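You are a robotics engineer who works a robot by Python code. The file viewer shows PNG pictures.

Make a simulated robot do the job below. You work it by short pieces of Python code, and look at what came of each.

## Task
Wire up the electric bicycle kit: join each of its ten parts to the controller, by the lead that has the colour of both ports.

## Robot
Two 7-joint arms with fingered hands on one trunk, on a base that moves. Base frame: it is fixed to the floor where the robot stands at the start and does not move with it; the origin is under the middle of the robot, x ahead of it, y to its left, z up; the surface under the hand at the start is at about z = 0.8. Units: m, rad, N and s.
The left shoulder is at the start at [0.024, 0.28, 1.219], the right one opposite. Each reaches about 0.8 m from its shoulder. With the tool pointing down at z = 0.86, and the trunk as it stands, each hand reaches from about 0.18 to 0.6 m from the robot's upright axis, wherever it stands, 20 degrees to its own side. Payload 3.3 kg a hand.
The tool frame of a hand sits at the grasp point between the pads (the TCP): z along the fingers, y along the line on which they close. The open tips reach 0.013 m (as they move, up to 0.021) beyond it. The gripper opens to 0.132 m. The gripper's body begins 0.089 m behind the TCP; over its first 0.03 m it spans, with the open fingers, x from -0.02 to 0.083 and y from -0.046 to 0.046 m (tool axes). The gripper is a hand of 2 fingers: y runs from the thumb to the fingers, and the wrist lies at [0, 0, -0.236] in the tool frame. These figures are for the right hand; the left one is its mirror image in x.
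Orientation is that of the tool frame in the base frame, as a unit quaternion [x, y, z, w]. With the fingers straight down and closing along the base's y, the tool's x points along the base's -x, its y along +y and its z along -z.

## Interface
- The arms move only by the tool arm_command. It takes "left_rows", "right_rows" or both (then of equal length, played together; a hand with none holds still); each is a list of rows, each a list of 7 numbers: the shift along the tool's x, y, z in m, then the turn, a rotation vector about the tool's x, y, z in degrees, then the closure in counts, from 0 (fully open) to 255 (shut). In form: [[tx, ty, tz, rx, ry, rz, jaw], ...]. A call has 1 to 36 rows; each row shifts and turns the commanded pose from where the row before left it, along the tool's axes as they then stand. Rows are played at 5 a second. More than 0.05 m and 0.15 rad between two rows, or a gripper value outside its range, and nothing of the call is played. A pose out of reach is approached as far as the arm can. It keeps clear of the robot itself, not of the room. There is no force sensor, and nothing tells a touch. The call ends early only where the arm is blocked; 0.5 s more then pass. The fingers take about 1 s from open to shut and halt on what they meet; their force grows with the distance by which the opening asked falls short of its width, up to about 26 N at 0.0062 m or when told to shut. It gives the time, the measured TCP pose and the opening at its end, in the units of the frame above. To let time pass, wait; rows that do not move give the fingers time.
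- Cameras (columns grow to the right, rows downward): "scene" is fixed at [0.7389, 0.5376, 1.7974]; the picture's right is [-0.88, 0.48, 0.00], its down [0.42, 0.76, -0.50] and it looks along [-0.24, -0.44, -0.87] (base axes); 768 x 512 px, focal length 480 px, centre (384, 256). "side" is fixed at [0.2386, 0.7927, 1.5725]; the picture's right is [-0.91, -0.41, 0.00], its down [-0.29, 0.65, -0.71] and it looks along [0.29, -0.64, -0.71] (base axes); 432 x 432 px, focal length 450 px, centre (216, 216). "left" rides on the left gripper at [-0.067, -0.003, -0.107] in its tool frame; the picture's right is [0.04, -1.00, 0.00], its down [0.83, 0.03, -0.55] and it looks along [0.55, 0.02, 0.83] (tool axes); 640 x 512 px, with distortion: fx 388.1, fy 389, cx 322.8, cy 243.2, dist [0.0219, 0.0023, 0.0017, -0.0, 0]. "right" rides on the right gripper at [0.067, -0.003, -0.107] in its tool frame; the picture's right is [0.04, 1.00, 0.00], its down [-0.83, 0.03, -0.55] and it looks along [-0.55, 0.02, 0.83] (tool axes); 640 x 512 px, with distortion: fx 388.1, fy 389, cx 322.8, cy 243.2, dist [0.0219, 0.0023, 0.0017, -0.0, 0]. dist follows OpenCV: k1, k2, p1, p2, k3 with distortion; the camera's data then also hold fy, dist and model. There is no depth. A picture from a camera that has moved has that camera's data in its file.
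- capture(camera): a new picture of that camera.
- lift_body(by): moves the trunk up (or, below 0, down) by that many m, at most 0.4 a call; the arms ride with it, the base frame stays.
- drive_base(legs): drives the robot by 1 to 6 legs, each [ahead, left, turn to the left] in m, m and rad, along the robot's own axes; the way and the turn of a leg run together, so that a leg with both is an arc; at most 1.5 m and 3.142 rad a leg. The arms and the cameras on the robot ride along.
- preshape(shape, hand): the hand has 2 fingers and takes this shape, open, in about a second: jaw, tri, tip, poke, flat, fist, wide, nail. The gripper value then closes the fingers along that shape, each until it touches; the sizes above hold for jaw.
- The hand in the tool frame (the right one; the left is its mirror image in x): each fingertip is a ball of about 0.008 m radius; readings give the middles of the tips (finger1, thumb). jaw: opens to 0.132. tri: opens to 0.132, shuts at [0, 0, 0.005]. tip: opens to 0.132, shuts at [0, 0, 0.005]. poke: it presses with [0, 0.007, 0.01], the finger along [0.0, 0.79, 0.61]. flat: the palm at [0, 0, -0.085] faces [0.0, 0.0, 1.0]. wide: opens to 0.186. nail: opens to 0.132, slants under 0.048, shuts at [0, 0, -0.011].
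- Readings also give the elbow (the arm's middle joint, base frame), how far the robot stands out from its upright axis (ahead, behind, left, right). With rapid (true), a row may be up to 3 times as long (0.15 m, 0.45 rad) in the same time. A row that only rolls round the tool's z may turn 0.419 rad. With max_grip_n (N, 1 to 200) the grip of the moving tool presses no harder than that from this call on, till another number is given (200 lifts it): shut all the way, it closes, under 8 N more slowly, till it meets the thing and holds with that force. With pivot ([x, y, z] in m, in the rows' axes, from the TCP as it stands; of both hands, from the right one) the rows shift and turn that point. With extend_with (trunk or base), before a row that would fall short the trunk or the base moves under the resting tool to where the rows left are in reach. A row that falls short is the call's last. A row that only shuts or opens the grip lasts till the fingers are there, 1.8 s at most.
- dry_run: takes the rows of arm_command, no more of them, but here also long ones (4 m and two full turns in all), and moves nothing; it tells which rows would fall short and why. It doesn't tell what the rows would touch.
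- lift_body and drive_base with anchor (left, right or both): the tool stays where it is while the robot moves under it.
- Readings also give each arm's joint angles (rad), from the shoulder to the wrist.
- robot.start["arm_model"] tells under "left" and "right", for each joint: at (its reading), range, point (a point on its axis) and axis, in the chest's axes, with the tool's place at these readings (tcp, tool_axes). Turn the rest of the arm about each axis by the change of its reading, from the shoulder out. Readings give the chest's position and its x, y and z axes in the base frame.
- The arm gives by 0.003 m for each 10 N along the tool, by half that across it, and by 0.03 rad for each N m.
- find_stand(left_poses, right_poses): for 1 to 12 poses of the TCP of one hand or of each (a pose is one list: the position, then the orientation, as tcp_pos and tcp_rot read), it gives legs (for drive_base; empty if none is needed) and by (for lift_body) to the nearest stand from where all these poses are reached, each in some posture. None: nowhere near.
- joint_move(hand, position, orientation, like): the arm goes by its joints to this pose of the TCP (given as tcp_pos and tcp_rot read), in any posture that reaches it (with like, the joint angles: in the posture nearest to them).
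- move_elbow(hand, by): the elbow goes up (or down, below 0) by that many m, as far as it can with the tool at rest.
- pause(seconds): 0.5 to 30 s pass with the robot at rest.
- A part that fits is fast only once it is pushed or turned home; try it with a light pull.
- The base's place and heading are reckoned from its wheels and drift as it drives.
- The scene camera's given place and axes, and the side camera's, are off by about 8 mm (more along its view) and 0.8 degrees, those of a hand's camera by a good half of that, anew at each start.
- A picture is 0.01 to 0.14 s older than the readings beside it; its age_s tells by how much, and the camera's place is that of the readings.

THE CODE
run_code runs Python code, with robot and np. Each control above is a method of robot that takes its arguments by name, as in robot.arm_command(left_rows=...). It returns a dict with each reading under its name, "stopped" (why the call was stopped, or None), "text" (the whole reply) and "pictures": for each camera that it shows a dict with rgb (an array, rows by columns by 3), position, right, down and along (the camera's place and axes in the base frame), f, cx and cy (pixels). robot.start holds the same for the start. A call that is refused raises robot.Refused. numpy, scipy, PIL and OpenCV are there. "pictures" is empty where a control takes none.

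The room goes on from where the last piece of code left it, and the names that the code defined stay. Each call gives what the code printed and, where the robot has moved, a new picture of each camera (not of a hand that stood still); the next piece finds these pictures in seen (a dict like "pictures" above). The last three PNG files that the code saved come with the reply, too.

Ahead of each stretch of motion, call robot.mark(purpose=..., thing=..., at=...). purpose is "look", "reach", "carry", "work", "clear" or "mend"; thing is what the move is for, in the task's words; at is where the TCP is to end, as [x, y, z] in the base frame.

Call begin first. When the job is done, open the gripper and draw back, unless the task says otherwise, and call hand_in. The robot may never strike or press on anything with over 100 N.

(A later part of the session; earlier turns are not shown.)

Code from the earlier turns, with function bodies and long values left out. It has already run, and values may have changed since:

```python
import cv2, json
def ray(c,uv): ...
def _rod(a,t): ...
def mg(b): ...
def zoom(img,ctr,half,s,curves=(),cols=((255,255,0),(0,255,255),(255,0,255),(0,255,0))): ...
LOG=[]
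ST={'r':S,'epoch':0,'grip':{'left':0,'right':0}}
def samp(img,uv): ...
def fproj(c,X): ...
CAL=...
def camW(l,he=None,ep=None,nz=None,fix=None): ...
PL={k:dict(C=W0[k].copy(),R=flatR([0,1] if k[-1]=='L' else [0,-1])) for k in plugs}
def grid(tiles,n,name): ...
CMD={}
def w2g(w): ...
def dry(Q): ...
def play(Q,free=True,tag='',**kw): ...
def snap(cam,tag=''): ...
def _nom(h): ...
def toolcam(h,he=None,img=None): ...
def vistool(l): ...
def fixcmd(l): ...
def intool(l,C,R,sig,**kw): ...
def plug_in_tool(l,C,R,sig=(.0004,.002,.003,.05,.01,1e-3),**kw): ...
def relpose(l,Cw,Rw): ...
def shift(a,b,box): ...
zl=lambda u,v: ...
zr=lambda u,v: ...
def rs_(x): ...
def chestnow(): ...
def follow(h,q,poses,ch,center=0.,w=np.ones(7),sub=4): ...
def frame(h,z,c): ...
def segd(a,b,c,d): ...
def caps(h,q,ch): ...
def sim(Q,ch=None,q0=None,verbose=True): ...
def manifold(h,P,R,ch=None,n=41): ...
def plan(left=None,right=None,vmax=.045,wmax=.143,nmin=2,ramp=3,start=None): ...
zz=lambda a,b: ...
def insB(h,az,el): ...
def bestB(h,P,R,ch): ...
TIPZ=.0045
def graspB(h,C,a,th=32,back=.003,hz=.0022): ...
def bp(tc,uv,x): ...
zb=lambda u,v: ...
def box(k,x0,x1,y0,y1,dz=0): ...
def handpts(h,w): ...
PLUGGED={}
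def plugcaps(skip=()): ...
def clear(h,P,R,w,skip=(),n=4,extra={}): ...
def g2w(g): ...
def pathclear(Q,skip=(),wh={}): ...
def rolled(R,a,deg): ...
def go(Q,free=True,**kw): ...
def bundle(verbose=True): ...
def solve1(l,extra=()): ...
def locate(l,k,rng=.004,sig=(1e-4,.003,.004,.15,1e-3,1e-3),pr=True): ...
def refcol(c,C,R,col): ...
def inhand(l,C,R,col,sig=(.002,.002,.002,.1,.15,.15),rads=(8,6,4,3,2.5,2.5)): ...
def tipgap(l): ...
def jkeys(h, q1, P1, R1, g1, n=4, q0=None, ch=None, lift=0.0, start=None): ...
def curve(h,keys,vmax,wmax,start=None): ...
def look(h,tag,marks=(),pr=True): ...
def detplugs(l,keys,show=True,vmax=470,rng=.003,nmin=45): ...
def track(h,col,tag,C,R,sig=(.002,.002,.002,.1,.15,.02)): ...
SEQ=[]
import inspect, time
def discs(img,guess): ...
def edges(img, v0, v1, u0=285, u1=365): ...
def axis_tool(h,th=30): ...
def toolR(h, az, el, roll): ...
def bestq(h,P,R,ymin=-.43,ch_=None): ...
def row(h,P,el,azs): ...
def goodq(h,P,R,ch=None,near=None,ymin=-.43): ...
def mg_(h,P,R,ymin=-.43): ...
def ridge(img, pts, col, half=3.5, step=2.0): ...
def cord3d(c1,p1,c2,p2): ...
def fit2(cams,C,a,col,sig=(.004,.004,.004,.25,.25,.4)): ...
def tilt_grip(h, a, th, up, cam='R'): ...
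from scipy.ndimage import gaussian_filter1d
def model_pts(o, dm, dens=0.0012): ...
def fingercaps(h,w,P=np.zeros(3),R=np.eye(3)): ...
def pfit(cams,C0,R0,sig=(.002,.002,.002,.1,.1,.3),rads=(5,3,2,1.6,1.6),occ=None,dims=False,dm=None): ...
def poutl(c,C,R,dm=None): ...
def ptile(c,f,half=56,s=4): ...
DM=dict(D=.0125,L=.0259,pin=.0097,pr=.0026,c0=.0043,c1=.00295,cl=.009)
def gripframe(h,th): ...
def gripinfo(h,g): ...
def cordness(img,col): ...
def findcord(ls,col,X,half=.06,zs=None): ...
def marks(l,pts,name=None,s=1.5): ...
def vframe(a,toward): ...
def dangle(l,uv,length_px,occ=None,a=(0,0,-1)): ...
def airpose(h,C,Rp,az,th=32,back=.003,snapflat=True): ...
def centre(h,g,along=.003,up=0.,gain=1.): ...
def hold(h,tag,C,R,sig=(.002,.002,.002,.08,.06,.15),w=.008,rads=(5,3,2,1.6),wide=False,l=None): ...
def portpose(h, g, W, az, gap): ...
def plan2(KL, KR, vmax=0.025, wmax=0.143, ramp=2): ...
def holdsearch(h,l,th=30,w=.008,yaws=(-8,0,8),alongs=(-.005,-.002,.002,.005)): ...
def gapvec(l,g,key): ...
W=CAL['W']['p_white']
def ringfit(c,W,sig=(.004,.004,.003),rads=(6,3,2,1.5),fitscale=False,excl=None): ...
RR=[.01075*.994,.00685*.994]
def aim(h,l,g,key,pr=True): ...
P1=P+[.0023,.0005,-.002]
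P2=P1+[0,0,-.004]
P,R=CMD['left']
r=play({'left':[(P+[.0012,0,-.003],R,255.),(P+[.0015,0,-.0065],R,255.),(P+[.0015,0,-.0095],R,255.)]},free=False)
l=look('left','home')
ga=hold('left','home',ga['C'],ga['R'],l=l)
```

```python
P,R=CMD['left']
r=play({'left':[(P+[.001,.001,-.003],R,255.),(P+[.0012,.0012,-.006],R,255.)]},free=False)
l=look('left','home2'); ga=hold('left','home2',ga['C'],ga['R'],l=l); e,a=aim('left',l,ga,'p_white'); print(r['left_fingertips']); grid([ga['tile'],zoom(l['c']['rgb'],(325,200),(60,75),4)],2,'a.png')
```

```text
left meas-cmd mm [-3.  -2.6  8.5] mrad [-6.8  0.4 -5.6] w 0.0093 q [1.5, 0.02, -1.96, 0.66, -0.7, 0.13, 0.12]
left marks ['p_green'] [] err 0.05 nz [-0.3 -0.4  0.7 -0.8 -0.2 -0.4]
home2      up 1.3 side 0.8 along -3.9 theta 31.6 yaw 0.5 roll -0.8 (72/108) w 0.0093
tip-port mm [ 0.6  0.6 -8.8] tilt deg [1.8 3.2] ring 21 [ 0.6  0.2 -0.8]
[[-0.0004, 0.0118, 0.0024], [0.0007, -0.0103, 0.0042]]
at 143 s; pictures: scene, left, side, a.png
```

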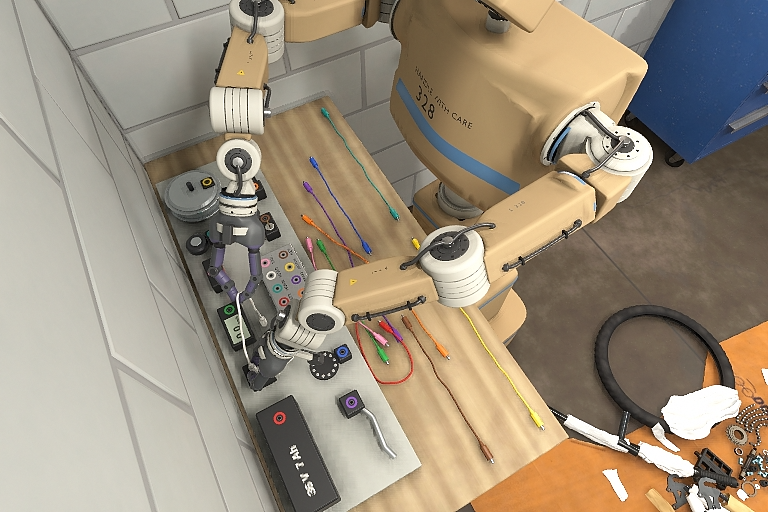

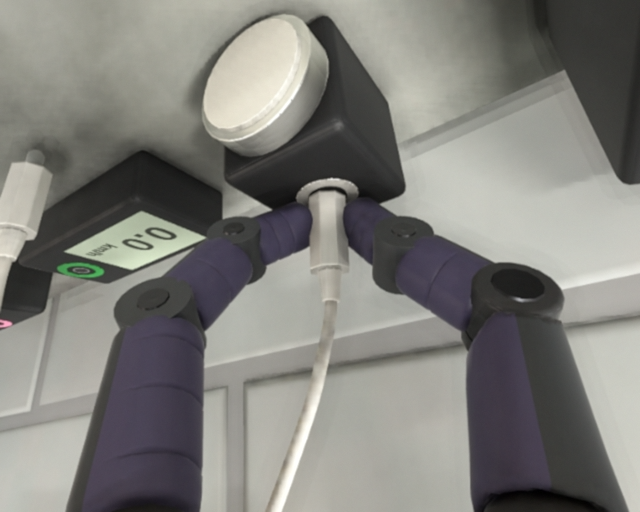

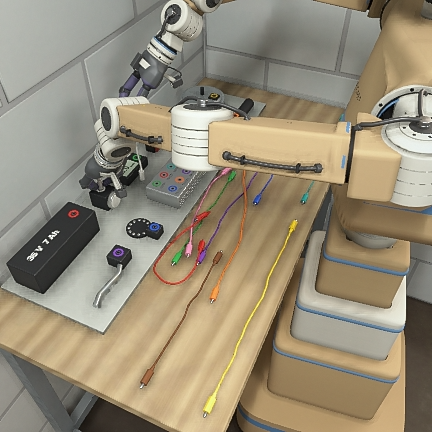

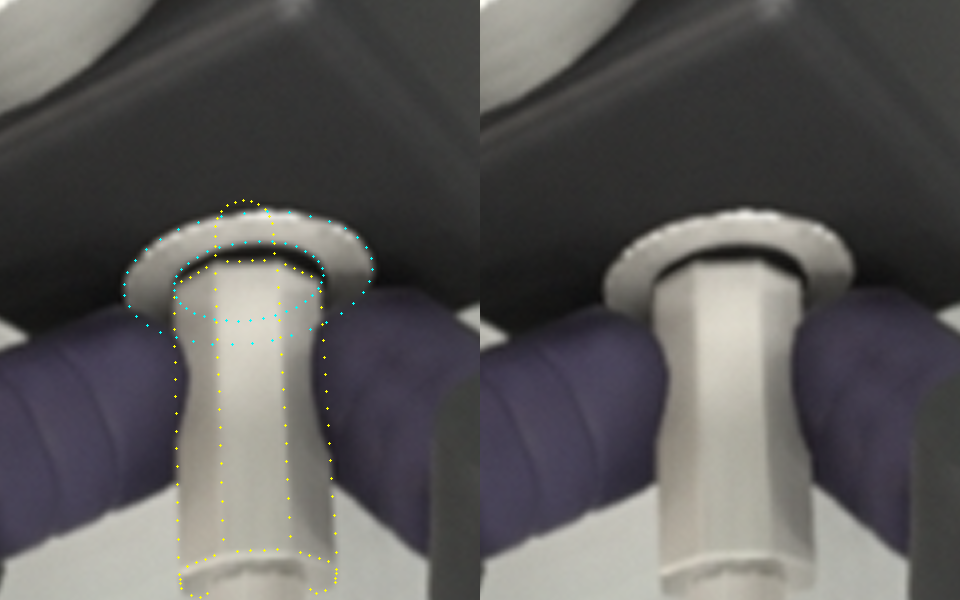

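```python
P,R=CMD['left']
r=play({'left':[(P+[.0003,.0008,-.004],R,255.)]},free=False); old=zoom(l['c']['rgb'],(325,195),(45,30),8)
l=look('left','home3'); ga=hold('left','home3',ga['C'],ga['R'],l=l); e,a=aim('left',l,ga,'p_white'); print(r['left_fingertips']); grid([old,zoom(l['c']['rgb'],(325,195),(45,30),8)],2,'a.png')
```

```text
left meas-cmd mm [-3.  -3.3 12.3] mrad [-10.3  -2.7  -4.1] w 0.0095 q [1.5, 0.01, -1.96, 0.64, -0.7, 0.14, 0.11]
left marks ['p_green'] [] err 0.09 nz [ 0.3 -0.3  1.2 -1.2 -0.6  0.1]
home3      up 1.3 side 1.0 along -4.0 theta 31.9 yaw 0.6 roll -0.8 (72/110) w 0.0095
tip-port mm [ 1.3 -0.3 -9.2] tilt deg [1.8 3.1] ring 18 [ 0.6 -0.3 -0.7]
[[-0.0004, 0.0118, 0.0024], [0.0007, -0.0103, 0.0042]]
at 144 s; pictures: scene, side, a.png
```

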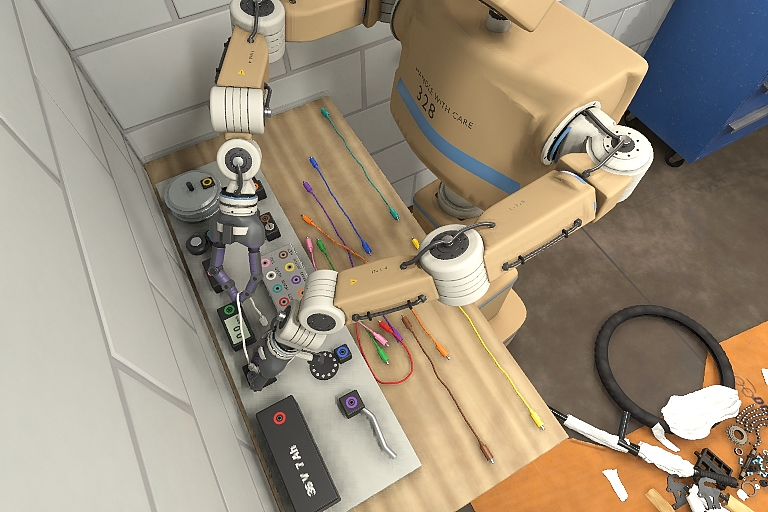

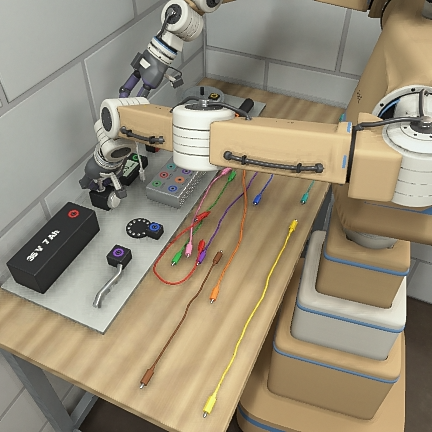

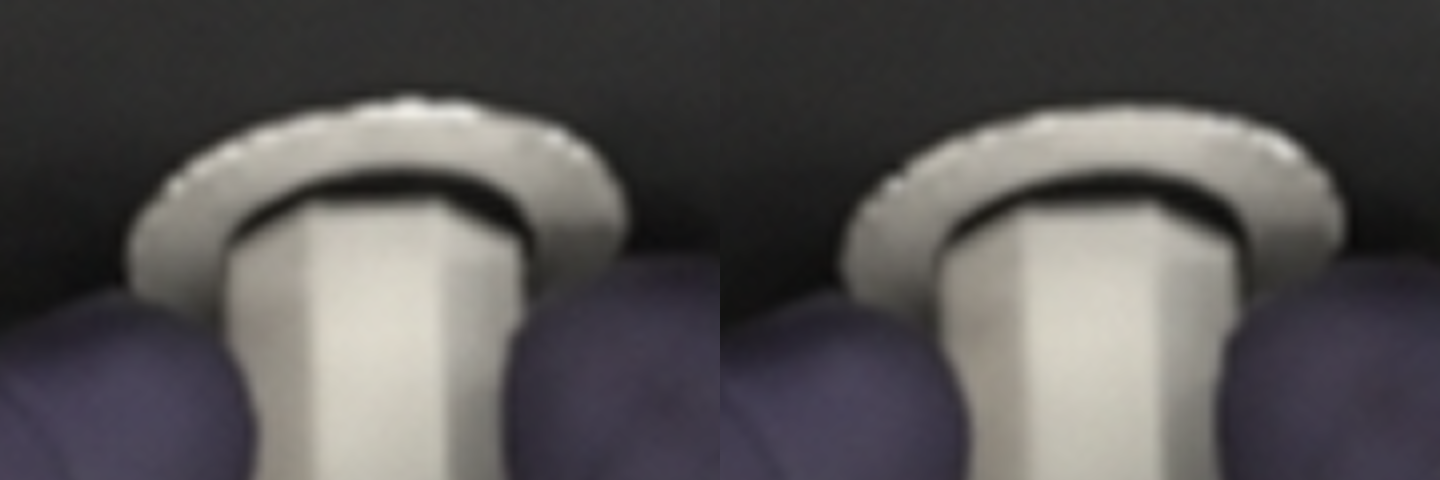

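```python
P,R=CMD['left']; Pn=P+[-.0025,-.0025,.0115]
r=play({'left':[(P+[-.001,-.001,.006],R,255.),(Pn,R,255.),(Pn+[0,0,.001],R,w2g(.022))]},free=False)
r=play({'left':[(Pn+[0,0,.008],R,w2g(.022))]},free=False)
l=look('left','let go'); ga=hold('left','let go',ga['C']+ga['R'][:,2]*.007,ga['R'],l=l,w=.022,wide=True); e,a=aim('left',l,ga,'p_white'); c=camW(l)
grid([ga['tile'],zoom(c['rgb'],fproj(c,CAL['W']['p_white']),(30,37.5),8)],2,'a.png')
```

```text
left meas-cmd mm [-2.7  0.3  0.7] mrad [-1.4  6.  -3.7] w 0.0167 q [1.52, 0.04, -1.94, 0.72, -0.72, 0.1, 0.13]
left meas-cmd mm [-1.9  0.6  1.1] mrad [-1.4  6.  -3.7] w 0.0241 q [1.53, 0.05, -1.93, 0.74, -0.73, 0.09, 0.14]
left marks ['p_green'] [] err 0.04 nz [-0.3 -0.4  0.6 -0.7 -0.2 -0.4]
let go     up -0.1 side 0.5 along 4.0 theta 31.5 yaw 0.4 roll 0.5 (86/120) w 0.0241
tip-port mm [ 1.  -0.1 -9.4] tilt deg [1.9 3.6] ring 36 [-0.1 -0.1  0.2]
at 146 s; pictures: scene, left, side, a.png
```

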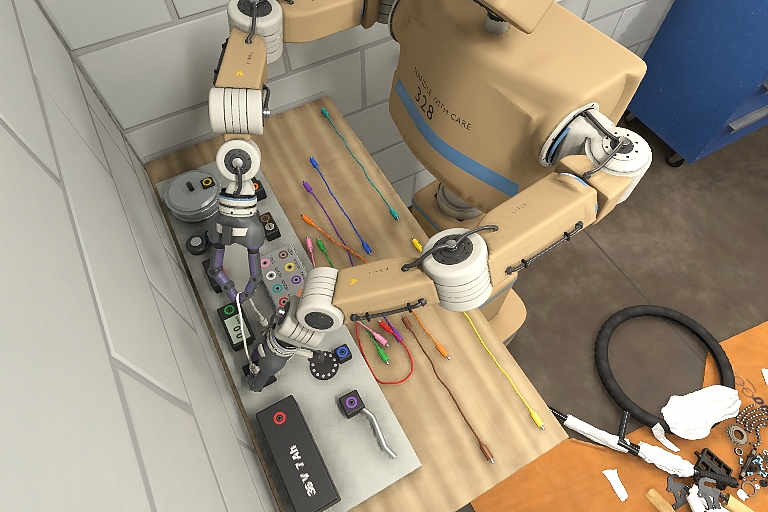

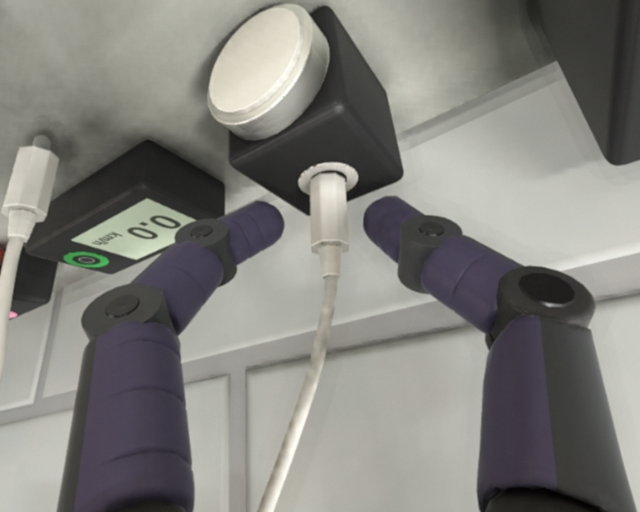

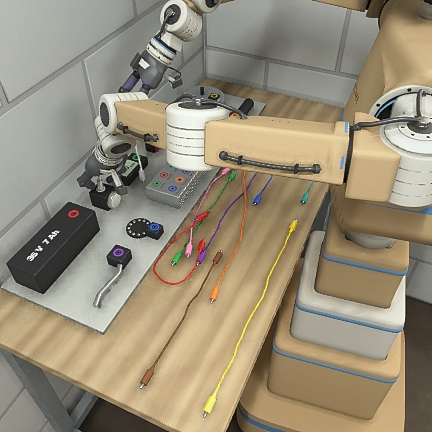

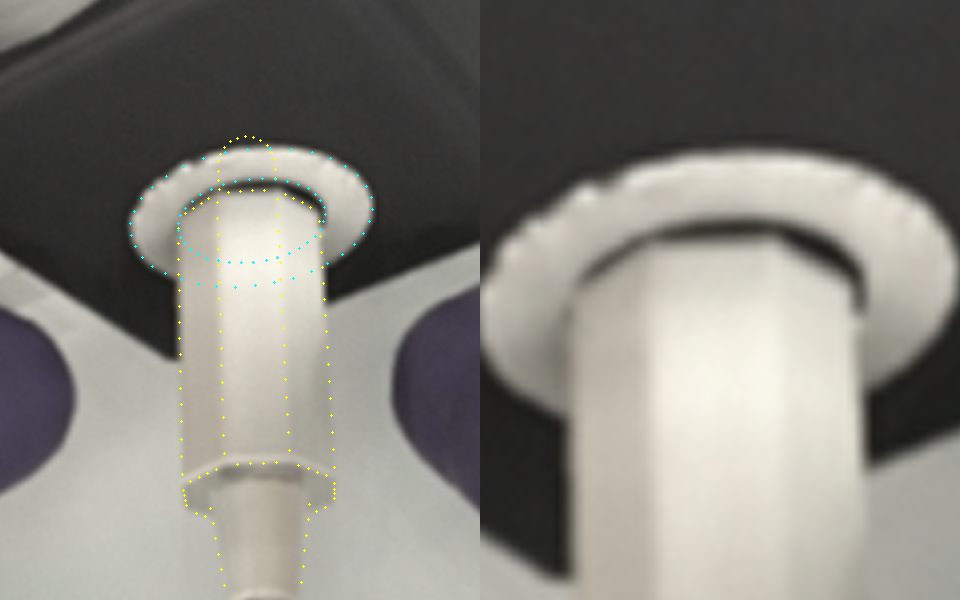

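```python
P,R=CMD['left']; tl=[]
def chk(tag):
    global ga,l
    l=look('left',tag,pr=False); ga=hold('left',tag,ga['C'],ga['R'],l=l); e,a=aim('left',l,ga,'p_white'); c=camW(l); tl.append(zoom(c['rgb'],fproj(c,CAL['W']['p_white'])+[0,10],(35,30),7))
r=play({'left':[(P,R,255.)]},free=False); chk('shut')
r=play({'left':[(P+[0,0,-.005],R,255.),(P+[0,0,-.010],R,255.)]},free=False); chk('press')
r=play({'left':[(P+[0,0,-.003],R,255.),(P+[0,0,.004],R,255.)]},free=False); chk('pull')
grid(tl,3,'a.png')
```

```text
left meas-cmd mm [-2.9 -0.6  0.1] mrad [-1.5  5.5 -4.2] w 0.0082 q [1.53, 0.05, -1.93, 0.74, -0.73, 0.09, 0.14]
shut       up 0.0 side 1.0 along 4.0 theta 29.8 yaw -0.5 roll 0.6 (73/108) w 0.0082
tip-port mm [ 0.8  0.  -8.9] tilt deg [3.8 3.6] ring 39 [ 0.7 -0.8 -0.6]
left meas-cmd mm [-2.9 -0.   9.3] mrad [-1.8 -3.  -3.9] w 0.0084 q [1.52, 0.04, -1.94, 0.72, -0.72, 0.1, 0.13]
press      up 1.3 side 1.2 along 2.5 theta 29.8 yaw -0.2 roll -0.1 (74/108) w 0.0084
tip-port mm [ 0.6  0.5 -9.5] tilt deg [3.9 3. ] ring 32 [-0.1  0.5 -0.3]
left meas-cmd mm [-2.4 -0.5 -2.1] mrad [-0.4  9.7 -3.8] w 0.0078 q [1.54, 0.05, -1.92, 0.75, -0.74, 0.08, 0.14]
pull       up 2.4 side 0.7 along 2.6 theta 32.1 yaw -0.0 roll 2.8 (61/105) w 0.0078
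tip-port mm [-1.9  1.7 -7.2] tilt deg [1.3 4.3] ring 36 [-0.4  0.3  0.2]
at 150 s; pictures: scene, left, side, a.png
```

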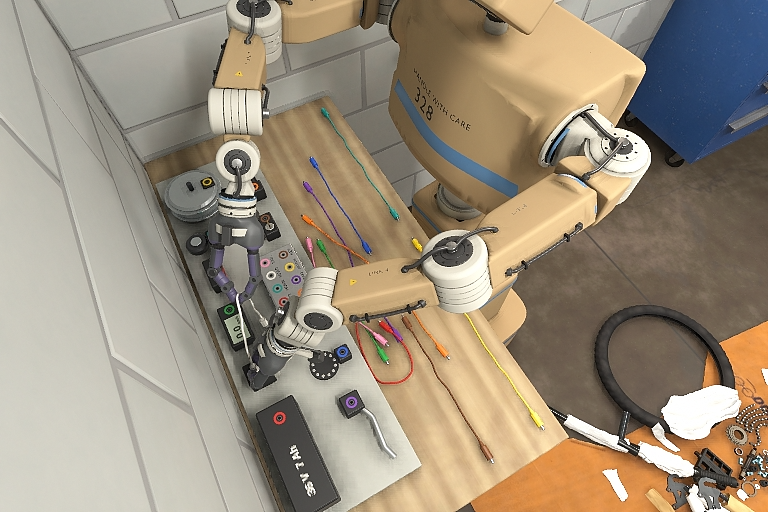

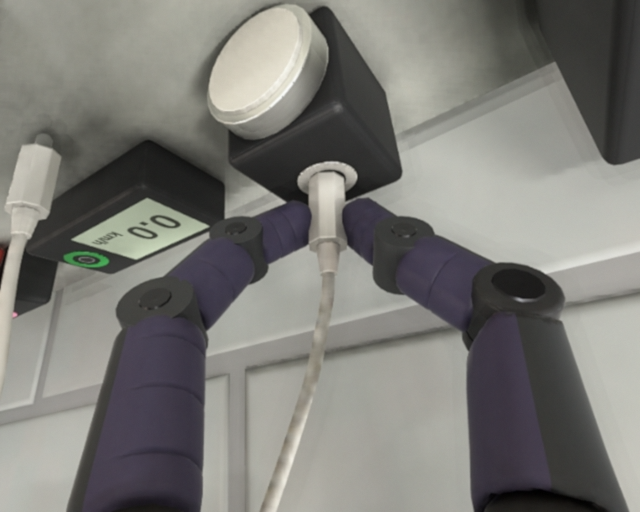

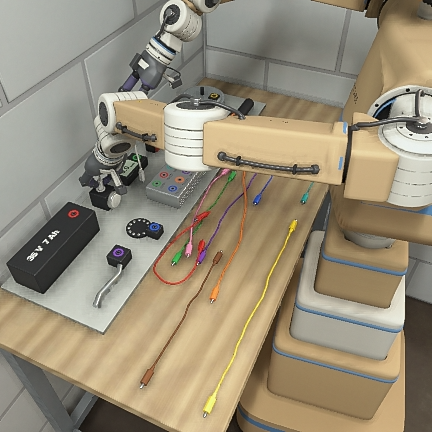

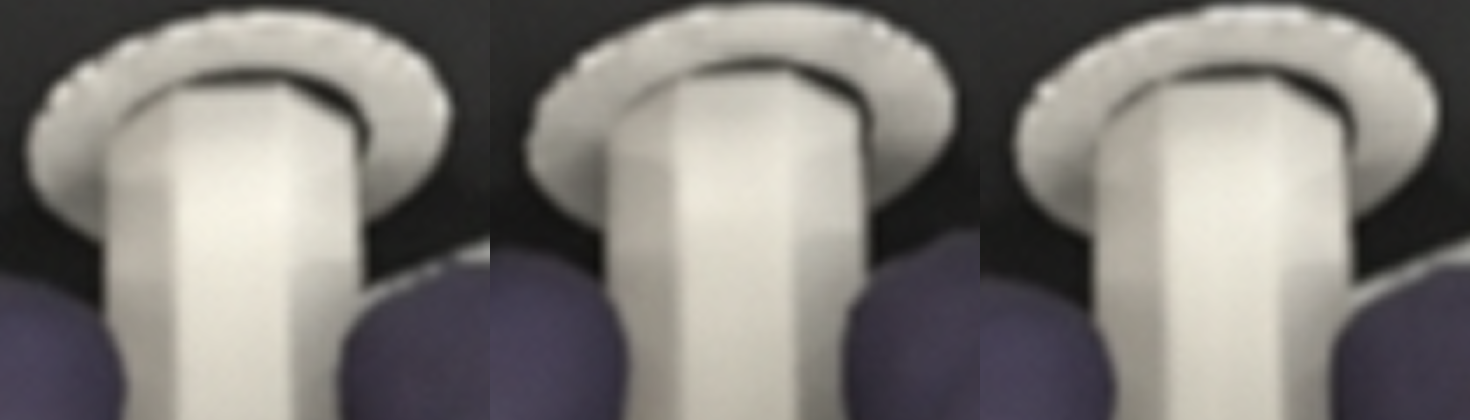

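```python
PLUGGED['p_white']=1; PL['white_L']['gone']=PL['white_R']['gone']=True
l=look('left','other'); c=camW(l); g1=dangle(l,(35,182),72); print(np.round(g1['C'],4),np.round(g1['R'][:,2],3),g1['good'],g1['n'],'ring',CMD['right'][0])
cs=camW(snap('scene','other')); print(fproj(cs,g1['C']))
grid([ptile(c,g1,(50,70),5),zoom(cs['rgb'],(255,325),(50,70),5,[fproj(cs,g1['C'])])],2,'a.png')
```

```text
left marks ['p_green'] [] err 0.06 nz [-0.5 -0.6  0.9 -1.  -0.2 -0.7]
[0.7699 0.0806 0.8436] [-0.006 -0.008 -1.   ] 112 130 ring [0.789985 0.09988  1.02833 ]
[263.16128851 321.09512722]
at 150 s; pictures: a.png
```

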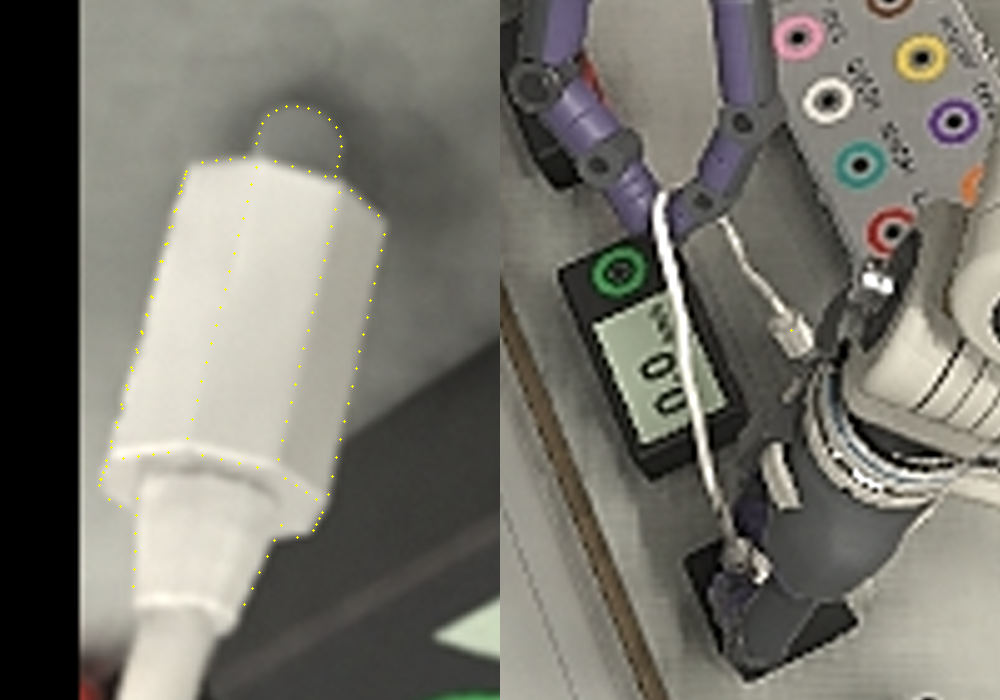

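```python
for dC in([0,0,0],[-.002,.015,.01],[-.002,.025,.012]):
    for az in(-15,-45,-75):
        Pa,Ra,d=airpose('left',g1['C']+dC,g1['R'],az); o=bestq('left',Pa,Ra)
        print(dC,round(np.degrees(np.arctan2(d[1],d[0]))),clear('left',Pa,Ra,.024,n=3),clear('left',Pa-d*.028+[0,0,.01],Ra,.024,n=1),None if o is None else round(o[7],2))
```

```text
[0, 0, 0] -29 [(4.3, 'ctrl', 'fknuck'), (8.8, 'disp', 'tnail'), (24.4, 'head', 'tmid')] [(-2.2, 'ctrl', 'fball')] 0.42
[0, 0, 0] -29 [(4.3, 'ctrl', 'fknuck'), (8.8, 'disp', 'tnail'), (24.4, 'head', 'tmid')] [(-2.2, 'ctrl', 'fball')] 0.42
[0, 0, 0] -74 [(-1.8, 'ctrl', 'fknuck'), (1.8, 'disp', 'tnail'), (26.2, 'plate', 'tnail')] [(2.9, 'ctrl', 'fdist')] None
[-0.002, 0.015, 0.01] -29 [(10.3, 'ctrl', 'fknuck'), (19.2, 'disp', 'tnail'), (22.1, 'head', 'tlink')] [(5.4, 'ctrl', 'fnail')] 0.45
[-0.002, 0.015, 0.01] -29 [(10.3, 'ctrl', 'fknuck'), (19.2, 'disp', 'tnail'), (22.1, 'head', 'tlink')] [(5.4, 'ctrl', 'fnail')] 0.45
[-0.002, 0.015, 0.01] -74 [(6.8, 'ctrl', 'fdist'), (10.2, 'disp', 'tnail'), (29.6, 'head', 'tmid')] [(7.6, 'ctrl', 'fnail')] None
[-0.002, 0.025, 0.012] -29 [(12.1, 'ctrl', 'fknuck'), (15.6, 'head', 'tknuck'), (27.2, 'disp', 'tnail')] [(7.2, 'ctrl', 'fnail')] 0.45
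[-0.002, 0.025, 0.012] -29 [(12.1, 'ctrl', 'fknuck'), (15.6, 'head', 'tknuck'), (27.2, 'disp', 'tnail')] [(7.2, 'ctrl', 'fnail')] 0.45
[-0.002, 0.025, 0.012] -74 [(8.2, 'ctrl', 'fdist'), (14.5, 'disp', 'tnail'), (21.8, 'head', 'tknuck')] [(10.2, 'head', 'tball')] 0.1
at 150 s; pictures: none, as the robot has not moved
```

```python
fixcmd(l); P,R=CMD['left']; d0=np.array([np.cos(np.radians(-30)),np.sin(np.radians(-30)),0])
Cn=g1['C']+[-.002,.02,.010]; Pa,Ra,d=airpose('left',Cn,g1['R'],-30)
robot.mark(purpose='reach',thing='white lead, second plug',at=Pa.tolist())
r=play({'left':[(P,R,w2g(.024))]},free=False)
Pr,Rr=CMD['right']; Pr2=np.array([.788,.12,1.046])
KL=[(P-d0*.03+[0,0,.008],R,w2g(.024)),(np.array([.762,.165,.886]),Ra,w2g(.024)),(Pa-d*.03+[0,0,.016],Ra,w2g(.024))]
KR=[(Pr,Rr,255),((Pr+Pr2)/2,Rr,255),(Pr2,Rr,255)]
Q=plan2(KL,KR,.018); sim(Q); pathclear(Q,skip=('p_white',))
r=play(Q); time.sleep(.8)
l=look('left','pre'); c=camW(l); g1=dangle(l,fproj(c,Cn),DM['L']*388/np.linalg.norm(Cn-c['position'])*.88,occ=fingercaps('left',.024,*vistool(l))); print(np.round(g1['C'],4),np.round(g1['R'][:,2],3),g1['good'],g1['n'])
grid([ptile(c,g1,(90,80),4)],1,'a.png')
```

```text
left vis-cmd mm [-3.2  0.3 -2.7] mrad [ 0.3  8.6 -4.2]
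left meas-cmd mm [ 0.8 -0.6  4.3] mrad [-1.3 -3.2 -1.8] w 0.0237 q [1.54, 0.05, -1.92, 0.74, -0.74, 0.09, 0.13]
left rows 9 err 0.0000 margin 0.47 (row 0 q2) end [1.47, 0.21, -1.73, 1.27, -0.83, -0.26, 0.33] elbow y 0.31..0.37 zmin 1.18
right rows 9 err 0.0000 margin 0.40 (row 8 q2) end [1.74, 0.0, -1.63, 1.02, -0.9, -0.06, 0.31] elbow y -0.23..-0.21 zmin 1.26
arm gap min 0.042 at row 8, end 0.042
left least clearance ((7.7, 'head', 'fnail'), 0) end (10.8, 'ctrl', 'fnail')
right least clearance ((70.7, 'wall', 'tmid'), 0) end (72.7, 'wall', 'tmid')
left meas-cmd mm [ 0.8 -1.1  4.2] mrad [ -2.7 -10.3   3.8] w 0.0237 q [1.51, 0.21, -1.79, 1.33, -0.8, -0.26, 0.4]
right meas-cmd mm [ 0.4  0.9 -0.3] mrad [-4.7 -0.5  3. ] w 0.0 q [1.77, 0.01, -1.67, 1.06, -0.88, -0.05, 0.36]
left marks ['c_orange', 'c_blue', 'c_pink', 'c_white', 'c_teal', 'c_red', 'c_green'] [] err 0.21 nz [-0.3  0.1  1.3  1.5 -1.   1.2]
[0.7691 0.0971 0.8533] [ 0.032 -0.03  -0.999] 39 59
at 155 s; pictures: scene, right, left, side, a.png
```

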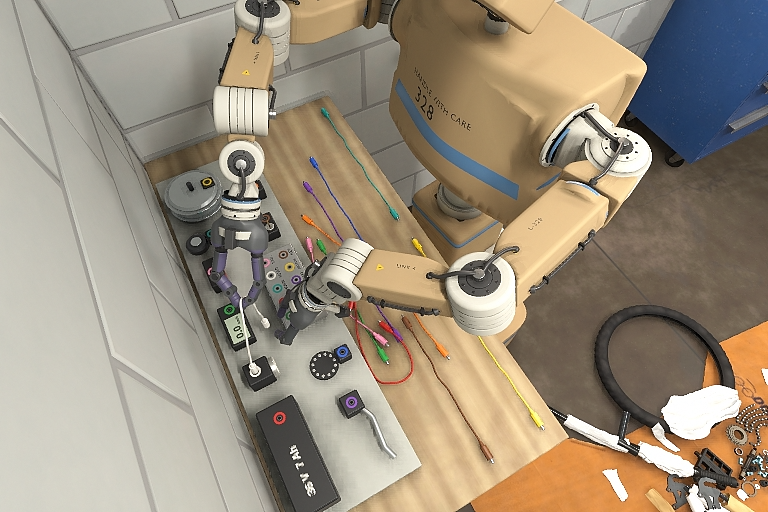

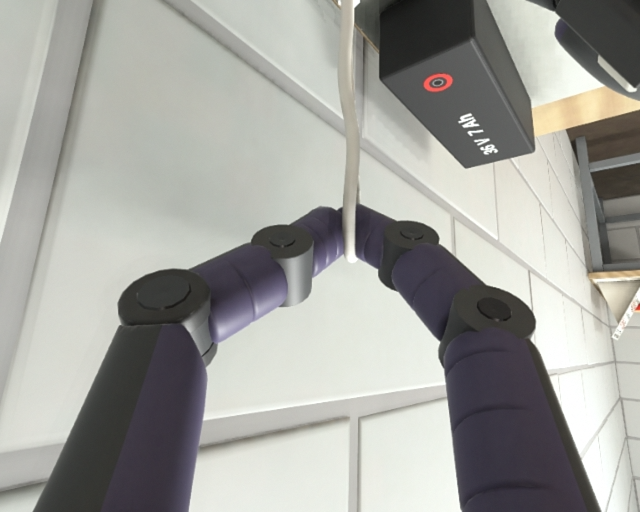

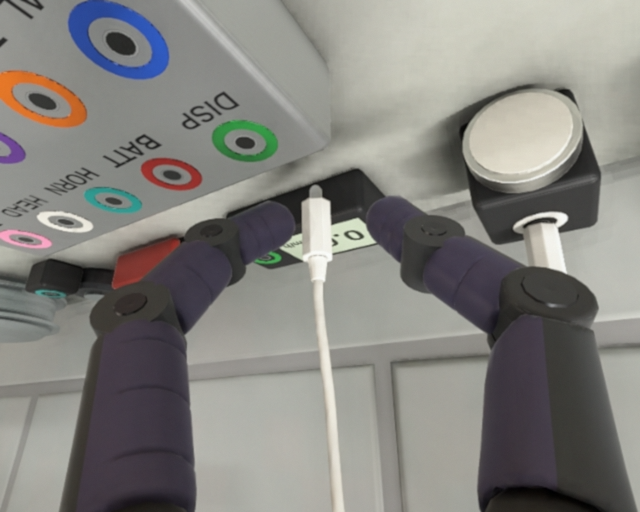

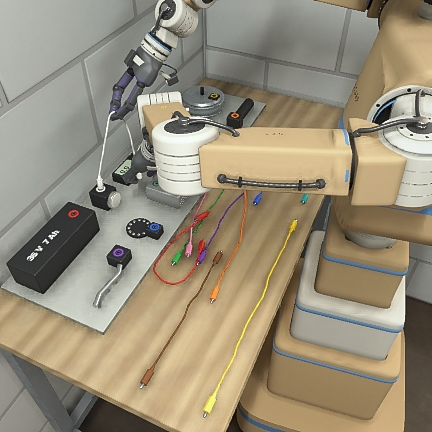

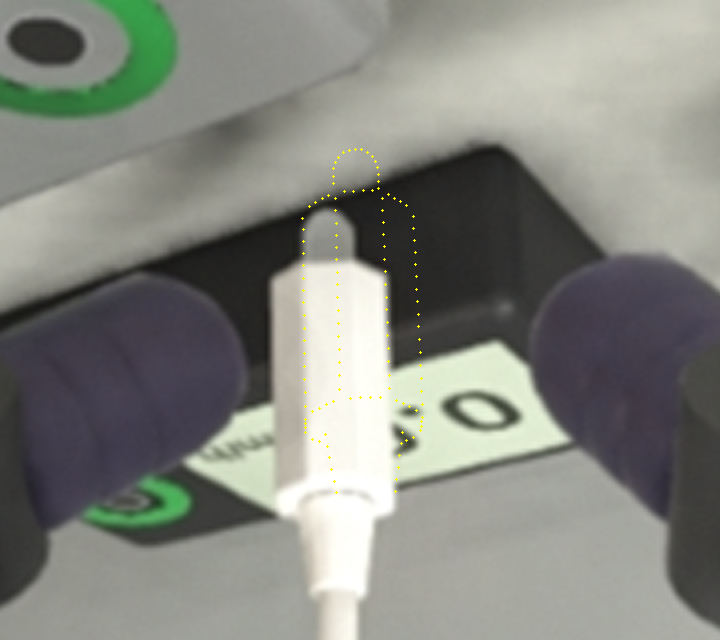

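```python
def psearch(c,C,R,lat=.015,dep=(-.012,-.006,0,.006,.012),occ=None,col=None,top=3,sig=(.006,.003,.003,.15,.12,.2),tilts=((0,0),)):
    im=cv2.GaussianBlur(c['rgb'].astype(np.float32),(0,0),1.); gx=cv2.Sobel(im,cv2.CV_32F,1,0)/8; gy=cv2.Sobel(im,cv2.CV_32F,0,1)/8; H,W_=im.shape[:2]
    cm=None if col in(None,'white') else cv2.GaussianBlur(cordness(c['rgb'],col).astype(np.float32),(0,0),1.5)
    o=c['position']; v=C-o; dist=np.linalg.norm(v); v/=dist; m=int(lat/dist*c['f']); sh=np.arange(-m,m+1,1 if m<25 else 2); cand=[]
    R=vframe(R[:,2],-v)
    for tx,ty in tilts:
      Rt=R@cv2.Rodrigues(np.radians([tx,ty,0.]))[0]
      for dd in dep:
        Cd=C+v*dd; X,T,K,ok=model_pts(Rt.T@(o-Cd),DM); ok&=K!=1; Xw=Cd+X[ok]@Rt.T; p=fproj(c,Xw); t=fproj(c,Xw+T[ok]@Rt.T*1e-4)-p; t/=np.linalg.norm(t,axis=1)[:,None]+1e-12
        w=np.where(np.abs(T[ok][:,2])>.9,1.,2.); s=np.zeros((len(sh),len(sh)))
        for (x,y),(tx_,ty_),wi in zip(np.round(p).astype(int),t,w):
            ys=np.clip(y+sh,0,H-1)[:,None]; xs=np.clip(x+sh,0,W_-1)[None,:]; s+=wi*np.minimum(np.linalg.norm(-ty_*gx[ys,xs]+tx_*gy[ys,xs],axis=2),14)
        s/=w.sum()*14
        if cm is not None:
            q=np.round(fproj(c,Cd+np.linspace(-.011,.011,7)[:,None]*Rt[:,2])).astype(int); s*=.3+np.mean([cm[np.clip(y+sh,0,H-1)[:,None],np.clip(x+sh,0,W_-1)[None,:]] for x,y in q],0)
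        i,j=np.unravel_index(s.argmax(),s.shape); u=fproj(c,Cd)+[sh[j],sh[i]]; o_,v_=ray(c,u); cand.append((s[i,j],o+v_*((Cd-o)@c['along'])/(v_@c['along']),Rt))
    cand.sort(key=lambda x:-x[0]); best=None
    for s,Cc,Rt in cand[:top]:
        for ro in(0,22):
            g=pfit([c],Cc,Rt@_rod(np.array([0,0,1.]),np.radians(ro)),sig,rads=(4,2.5,1.6),occ=occ)
            if best is None or g['good']>best['good']: best=g
    g=pfit([c],best['C'],best['R'],sig,rads=(2,1.6),occ=occ); g['c']=c; return g
t0=time.time(); l=look('left','pre'); c=camW(l); g1=psearch(c,Cn,g1['R'],occ=fingercaps('left',.024,*vistool(l))); print(time.time()-t0,np.round(g1['C'],4),np.round(g1['R'][:,2],3),g1['good'],g1['n'])
l2=snap('scene','pre'); cs=camW(l2); l3=snap('side','pre')
grid([ptile(c,g1,(60,60),5),zoom(cs['rgb'],fproj(cs,g1['C']),15,20,[poutl(cs,g1['C'],g1['R'])])],2,'a.png')
```

```text
left marks ['c_orange', 'c_blue', 'c_pink', 'c_white', 'c_teal', 'c_red', 'c_green'] [] err 0.22 nz [-0.3  0.1  1.3  1.5 -1.   1.2]
1.3766989707946777 [0.7666 0.0948 0.8623] [ 0.014 -0.028 -1.   ] 92 122
at 155 s; pictures: a.png
```

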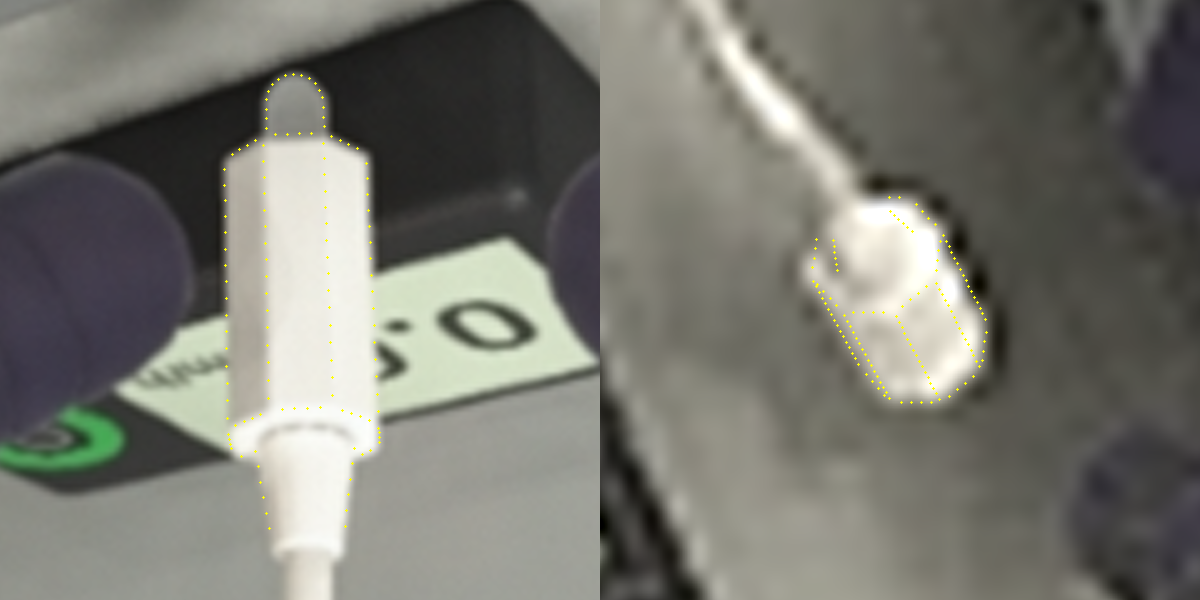

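```python
def upof(h,g):
    a_=g['R'][:,2]; u=np.cross([0,1.,0],a_)*(1 if h=='right' else -1); return float((g['C']-[0,0,TIPZ])@u/np.linalg.norm(u))
def airtake(h,l,g1,az,back=.004,w=.024,tol=.0011,snapflat=True):
    fixcmd(l); Pa,Ra,d=airpose(h,g1['C'],g1['R'],az,back=back,snapflat=snapflat); P,R=CMD[h]; gcur=ST['grip'][h]
    keys=[(Pa,Ra,gcur)]
    if (Pa-P)@d>.02: keys=[(Pa-d*.016+[0,0,min(max(P[2]-Pa[2],0)*.3,.005)],Ra,gcur)]+keys
    r=play(plan(**{h:keys},vmax=.014,ramp=1),free=False); SEQ.clear()
    C_,R_=Ra.T@(g1['C']-Pa),Ra.T@g1['R']
    for it in range(3):
        q=snap(h,'around'); tc=toolcam(h,img=q['c']['rgb']); g=psearch(tc,C_,R_,lat=.007,dep=(-.004,0,.004),occ=fingercaps(h,w),top=2); g=hold(h,'around',g['C'],g['R'],w=w,l=q)
        if abs(upof(h,g))<tol and g['good']>60: break
        if it==2 or g['good']<=60: return g,False
        P,R=centre(h,g,back); C_,R_=g['C']-R.T@(P-CMD[h][0]),g['R']; r=play({h:[(P,R,gcur)]},free=False)
    r=play({h:[(*CMD[h],255.)]},free=False); g=hold(h,'shut',g['C'],g['R'],wide=True); return g,True
ga,ok=airtake('left',l,g1,-30); print(ok); grid(SEQ,len(SEQ),'a.png')
```

```text
left vis-cmd mm [-0.6  0.9  2.6] mrad [ 0.3 -9.1  4.8]
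left meas-cmd mm [ 1.  -1.7 -0.3] mrad [-0.3  7.7 -2.3] w 0.0237 q [1.48, 0.1, -1.8, 1.1, -0.76, -0.18, 0.32]
around     up 0.7 side -2.7 along 4.7 theta 34.0 yaw -0.9 roll 0.3 (93/126) w 0.0237
left meas-cmd mm [ 1.4 -1.9  0. ] mrad [-2.8  5.7 -3.1] w 0.007 q [1.48, 0.1, -1.8, 1.1, -0.76, -0.18, 0.32]
shut       up 4.1 side 1.4 along 3.7 theta 33.1 yaw -3.3 roll -19.7 (89/131) w 0.007
True
at 157 s; pictures: scene, left, side, a.png
```

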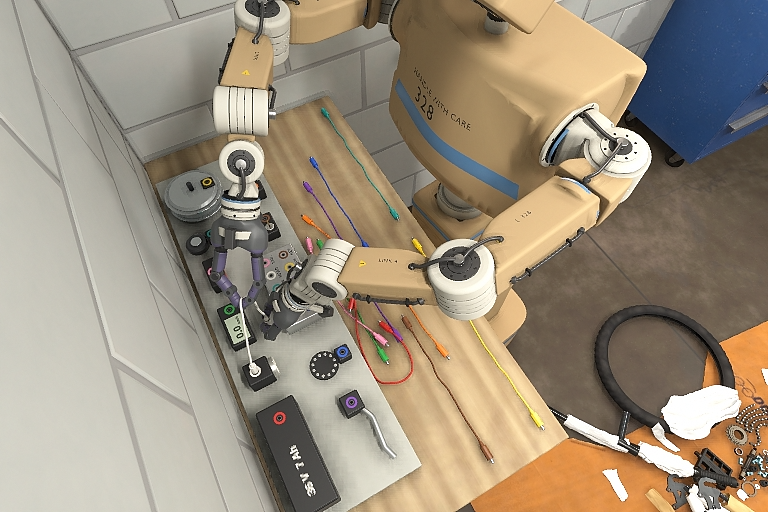

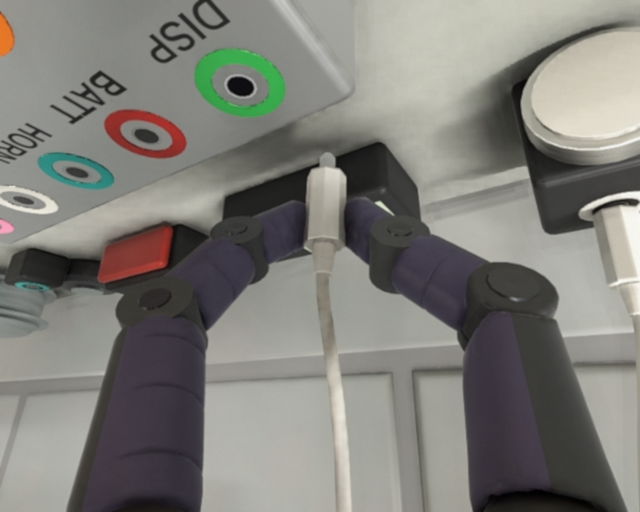

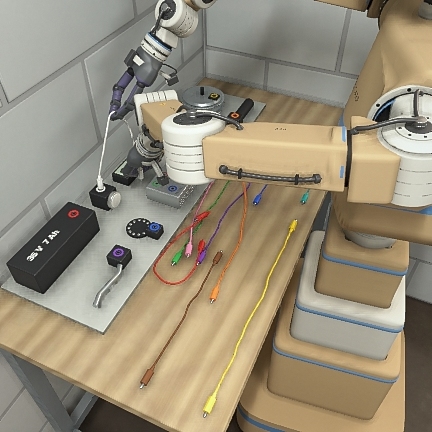

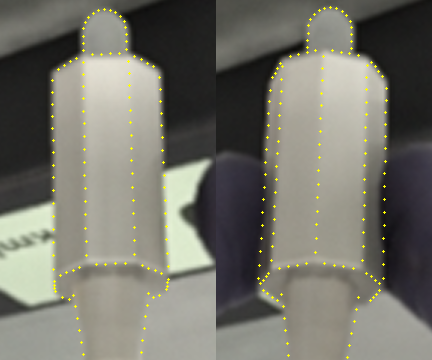

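```python
l=look('left','state'); tc=toolcam('left',img=l['c']['rgb']); g=psearch(tc,ga['C'],ga['R'],lat=.008,dep=(-.012,-.008,-.004,0),occ=fingercaps('left',.008)); print(gripinfo('left',g)); grid([ptile(tc,g,(90,90),4)],1,'a.png')
```

```text
left marks ['c_teal', 'c_red', 'c_green'] [] err 0.04 nz [ 0.1 -1.4  1.7  0.  -0.4 -1.7]
up 4.9 side 1.5 along 3.2 theta 32.5 yaw -3.4 roll -20.4 (92/130)
at 157 s; pictures: a.png
```

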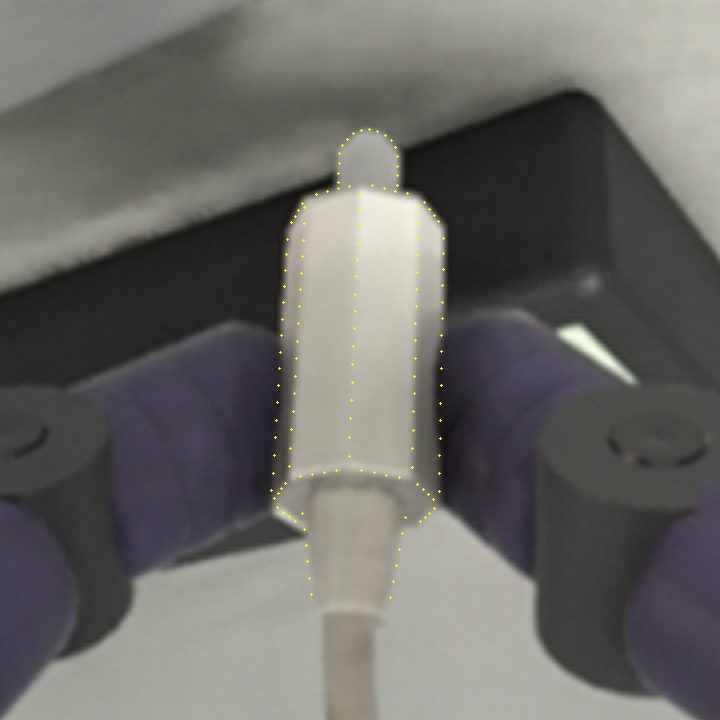

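```python
def closeslow(h,w0=.024):
    P,R=CMD[h]; ws=[w for w in(.02,.0165,.013,.009) if w<w0-.003]; return play({h:[(P,R,w2g(w)) for w in ws]+[(P,R,255.)]},free=False)
def settle_centre(h,C_,R_,back=.004,w=.024,tol=.001,tols=.0013):
    gcur=ST['grip'][h]
    for it in range(3):
        q=snap(h,'around'); tc=toolcam(h,img=q['c']['rgb']); g=psearch(tc,C_,R_,lat=.007,dep=(-.004,0,.004),occ=fingercaps(h,w),top=2); g=hold(h,'around',g['C'],g['R'],w=w,l=q)
        if abs(upof(h,g))<tol and abs(g['C'][1])<tols and g['good']>60: break
        if it==2 or g['good']<=60: return g,False
        P,R=centre(h,g,back); C_,R_=g['C']-R.T@(P-CMD[h][0]),g['R']; r=play({h:[(P,R,gcur)]},free=False)
    closeslow(h,w); g=hold(h,'shut',g['C'],g['R'],wide=True); return g,True
robot.mark(purpose='mend',thing='white lead, second plug',at=CMD['left'][0].tolist())
P,R=CMD['left']; r=play({'left':[(P+R@[0,-.0025,0],R,w2g(.024))]},free=False); time.sleep(1.2); SEQ.clear()
ga,ok=settle_centre('left',np.array([0,0,TIPZ])+ga['R'][:,2]*.004,gripframe('left',33)); print(ok); grid(SEQ,len(SEQ),'a.png')
```

```text
left meas-cmd mm [ 1.2 -1.7 -1. ] mrad [-2.8  5.7 -3.1] w 0.0141 q [1.48, 0.1, -1.8, 1.09, -0.75, -0.17, 0.32]
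around     up 3.5 side -0.0 along 3.7 theta 35.1 yaw -2.8 roll -6.5 (102/139) w 0.0141
left meas-cmd mm [ 0.1 -3.   0.5] mrad [-3.3  3.9 -3. ] w 0.0251 q [1.48, 0.11, -1.79, 1.13, -0.76, -0.19, 0.33]
around     up -2.0 side -0.5 along 5.8 theta 35.5 yaw -2.6 roll 8.8 (89/128) w 0.0251
left meas-cmd mm [-0.2 -1.8  0. ] mrad [1.  7.4 0.2] w 0.0251 q [1.48, 0.1, -1.8, 1.11, -0.75, -0.18, 0.32]
around     up -1.0 side 0.0 along 3.7 theta 34.5 yaw -2.2 roll -19.3 (86/126) w 0.0251
False
at 160 s; pictures: scene, left, side, a.png
```

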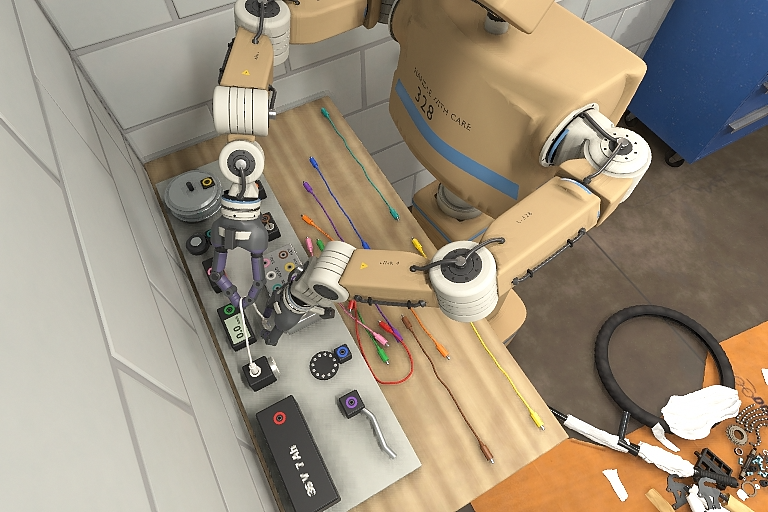

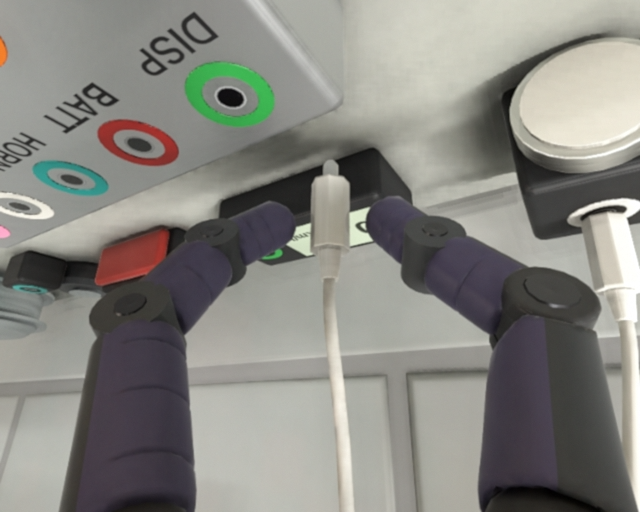

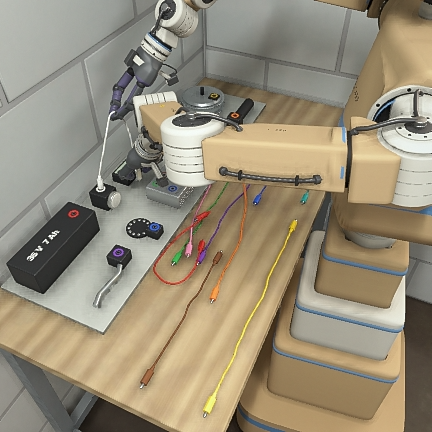

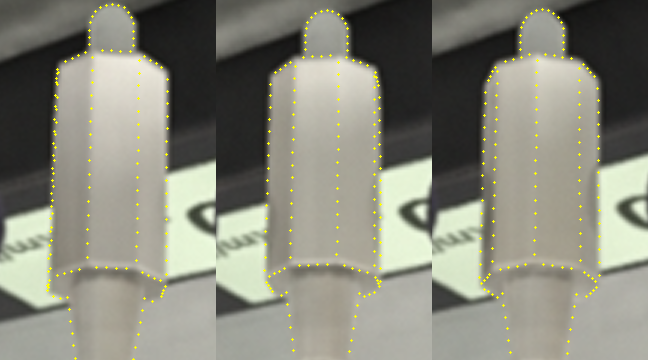

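```python
SEQ.clear(); qs=[]
for i in range(6): qs.append(snap('left','watch')); time.sleep(.12)
g=ga
for q in qs:
    gs=[hold_ for hold_ in [pfit([toolcam('left',img=q['c']['rgb'])],g['C'],g['R']@_rod(np.array([0,0,1.]),np.radians(ro)),(.004,.003,.003,.1,.1,.2),rads=(5,3,2,1.6),occ=fingercaps('left',.024)) for ro in(0,15,30)]]
    g=max(gs,key=lambda x:x['good']); print(gripinfo('left',g))
ga=g
```

```text
up -1.0 side 0.0 along 3.7 theta 34.5 yaw -2.2 roll -19.4 (88/128)
up -1.1 side 0.0 along 3.8 theta 34.5 yaw -2.2 roll -19.3 (87/128)
up -1.1 side 0.0 along 3.8 theta 34.5 yaw -2.3 roll -19.4 (84/125)
up -1.0 side 0.0 along 3.7 theta 34.4 yaw -2.2 roll -19.5 (82/124)
up -0.9 side 0.0 along 3.7 theta 34.4 yaw -2.2 roll -19.4 (89/128)
up -1.0 side 0.0 along 3.7 theta 34.4 yaw -2.2 roll -19.5 (88/127)
at 160 s; pictures: none, as the robot has not moved
```

```python
SEQ.clear(); closeslow('left'); ga=hold('left','shut',ga['C'],ga['R'],wide=True); time.sleep(.5); ga=hold('left','shut2',ga['C'],ga['R']); grid(SEQ,2,'a.png')
for az in(-20,-35,-50):
    Ph,Rh=portpose('left',ga,CAL['W']['c_white'],az,.004); print(az,np.round(bestq('left',Ph,Rh),2))
```

```text
left meas-cmd mm [-0.3 -2.   0.2] mrad [-1.5  5.4 -0.7] w 0.016 q [1.48, 0.11, -1.8, 1.11, -0.75, -0.18, 0.32]
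shut       up 0.0 side -1.1 along 3.8 theta 32.1 yaw -0.9 roll -0.7 (78/99) w 0.016
shut2      up 0.5 side -1.1 along 3.4 theta 32.6 yaw -0.9 roll -1.1 (75/111) w 0.016
-20 [ 1.26 -0.16 -1.35  1.06 -1.07 -0.72  0.4   0.24  0.47  0.24  1.14]
-35 [ 1.33 -0.08 -1.46  1.1  -0.98 -0.46  0.2   0.32  0.48  0.27  1.15]
-50 [ 1.39 -0.05 -1.54  1.03 -0.92 -0.19 -0.05  0.35  0.48  0.27  1.16]
at 162 s; pictures: scene, left, side, a.png
```

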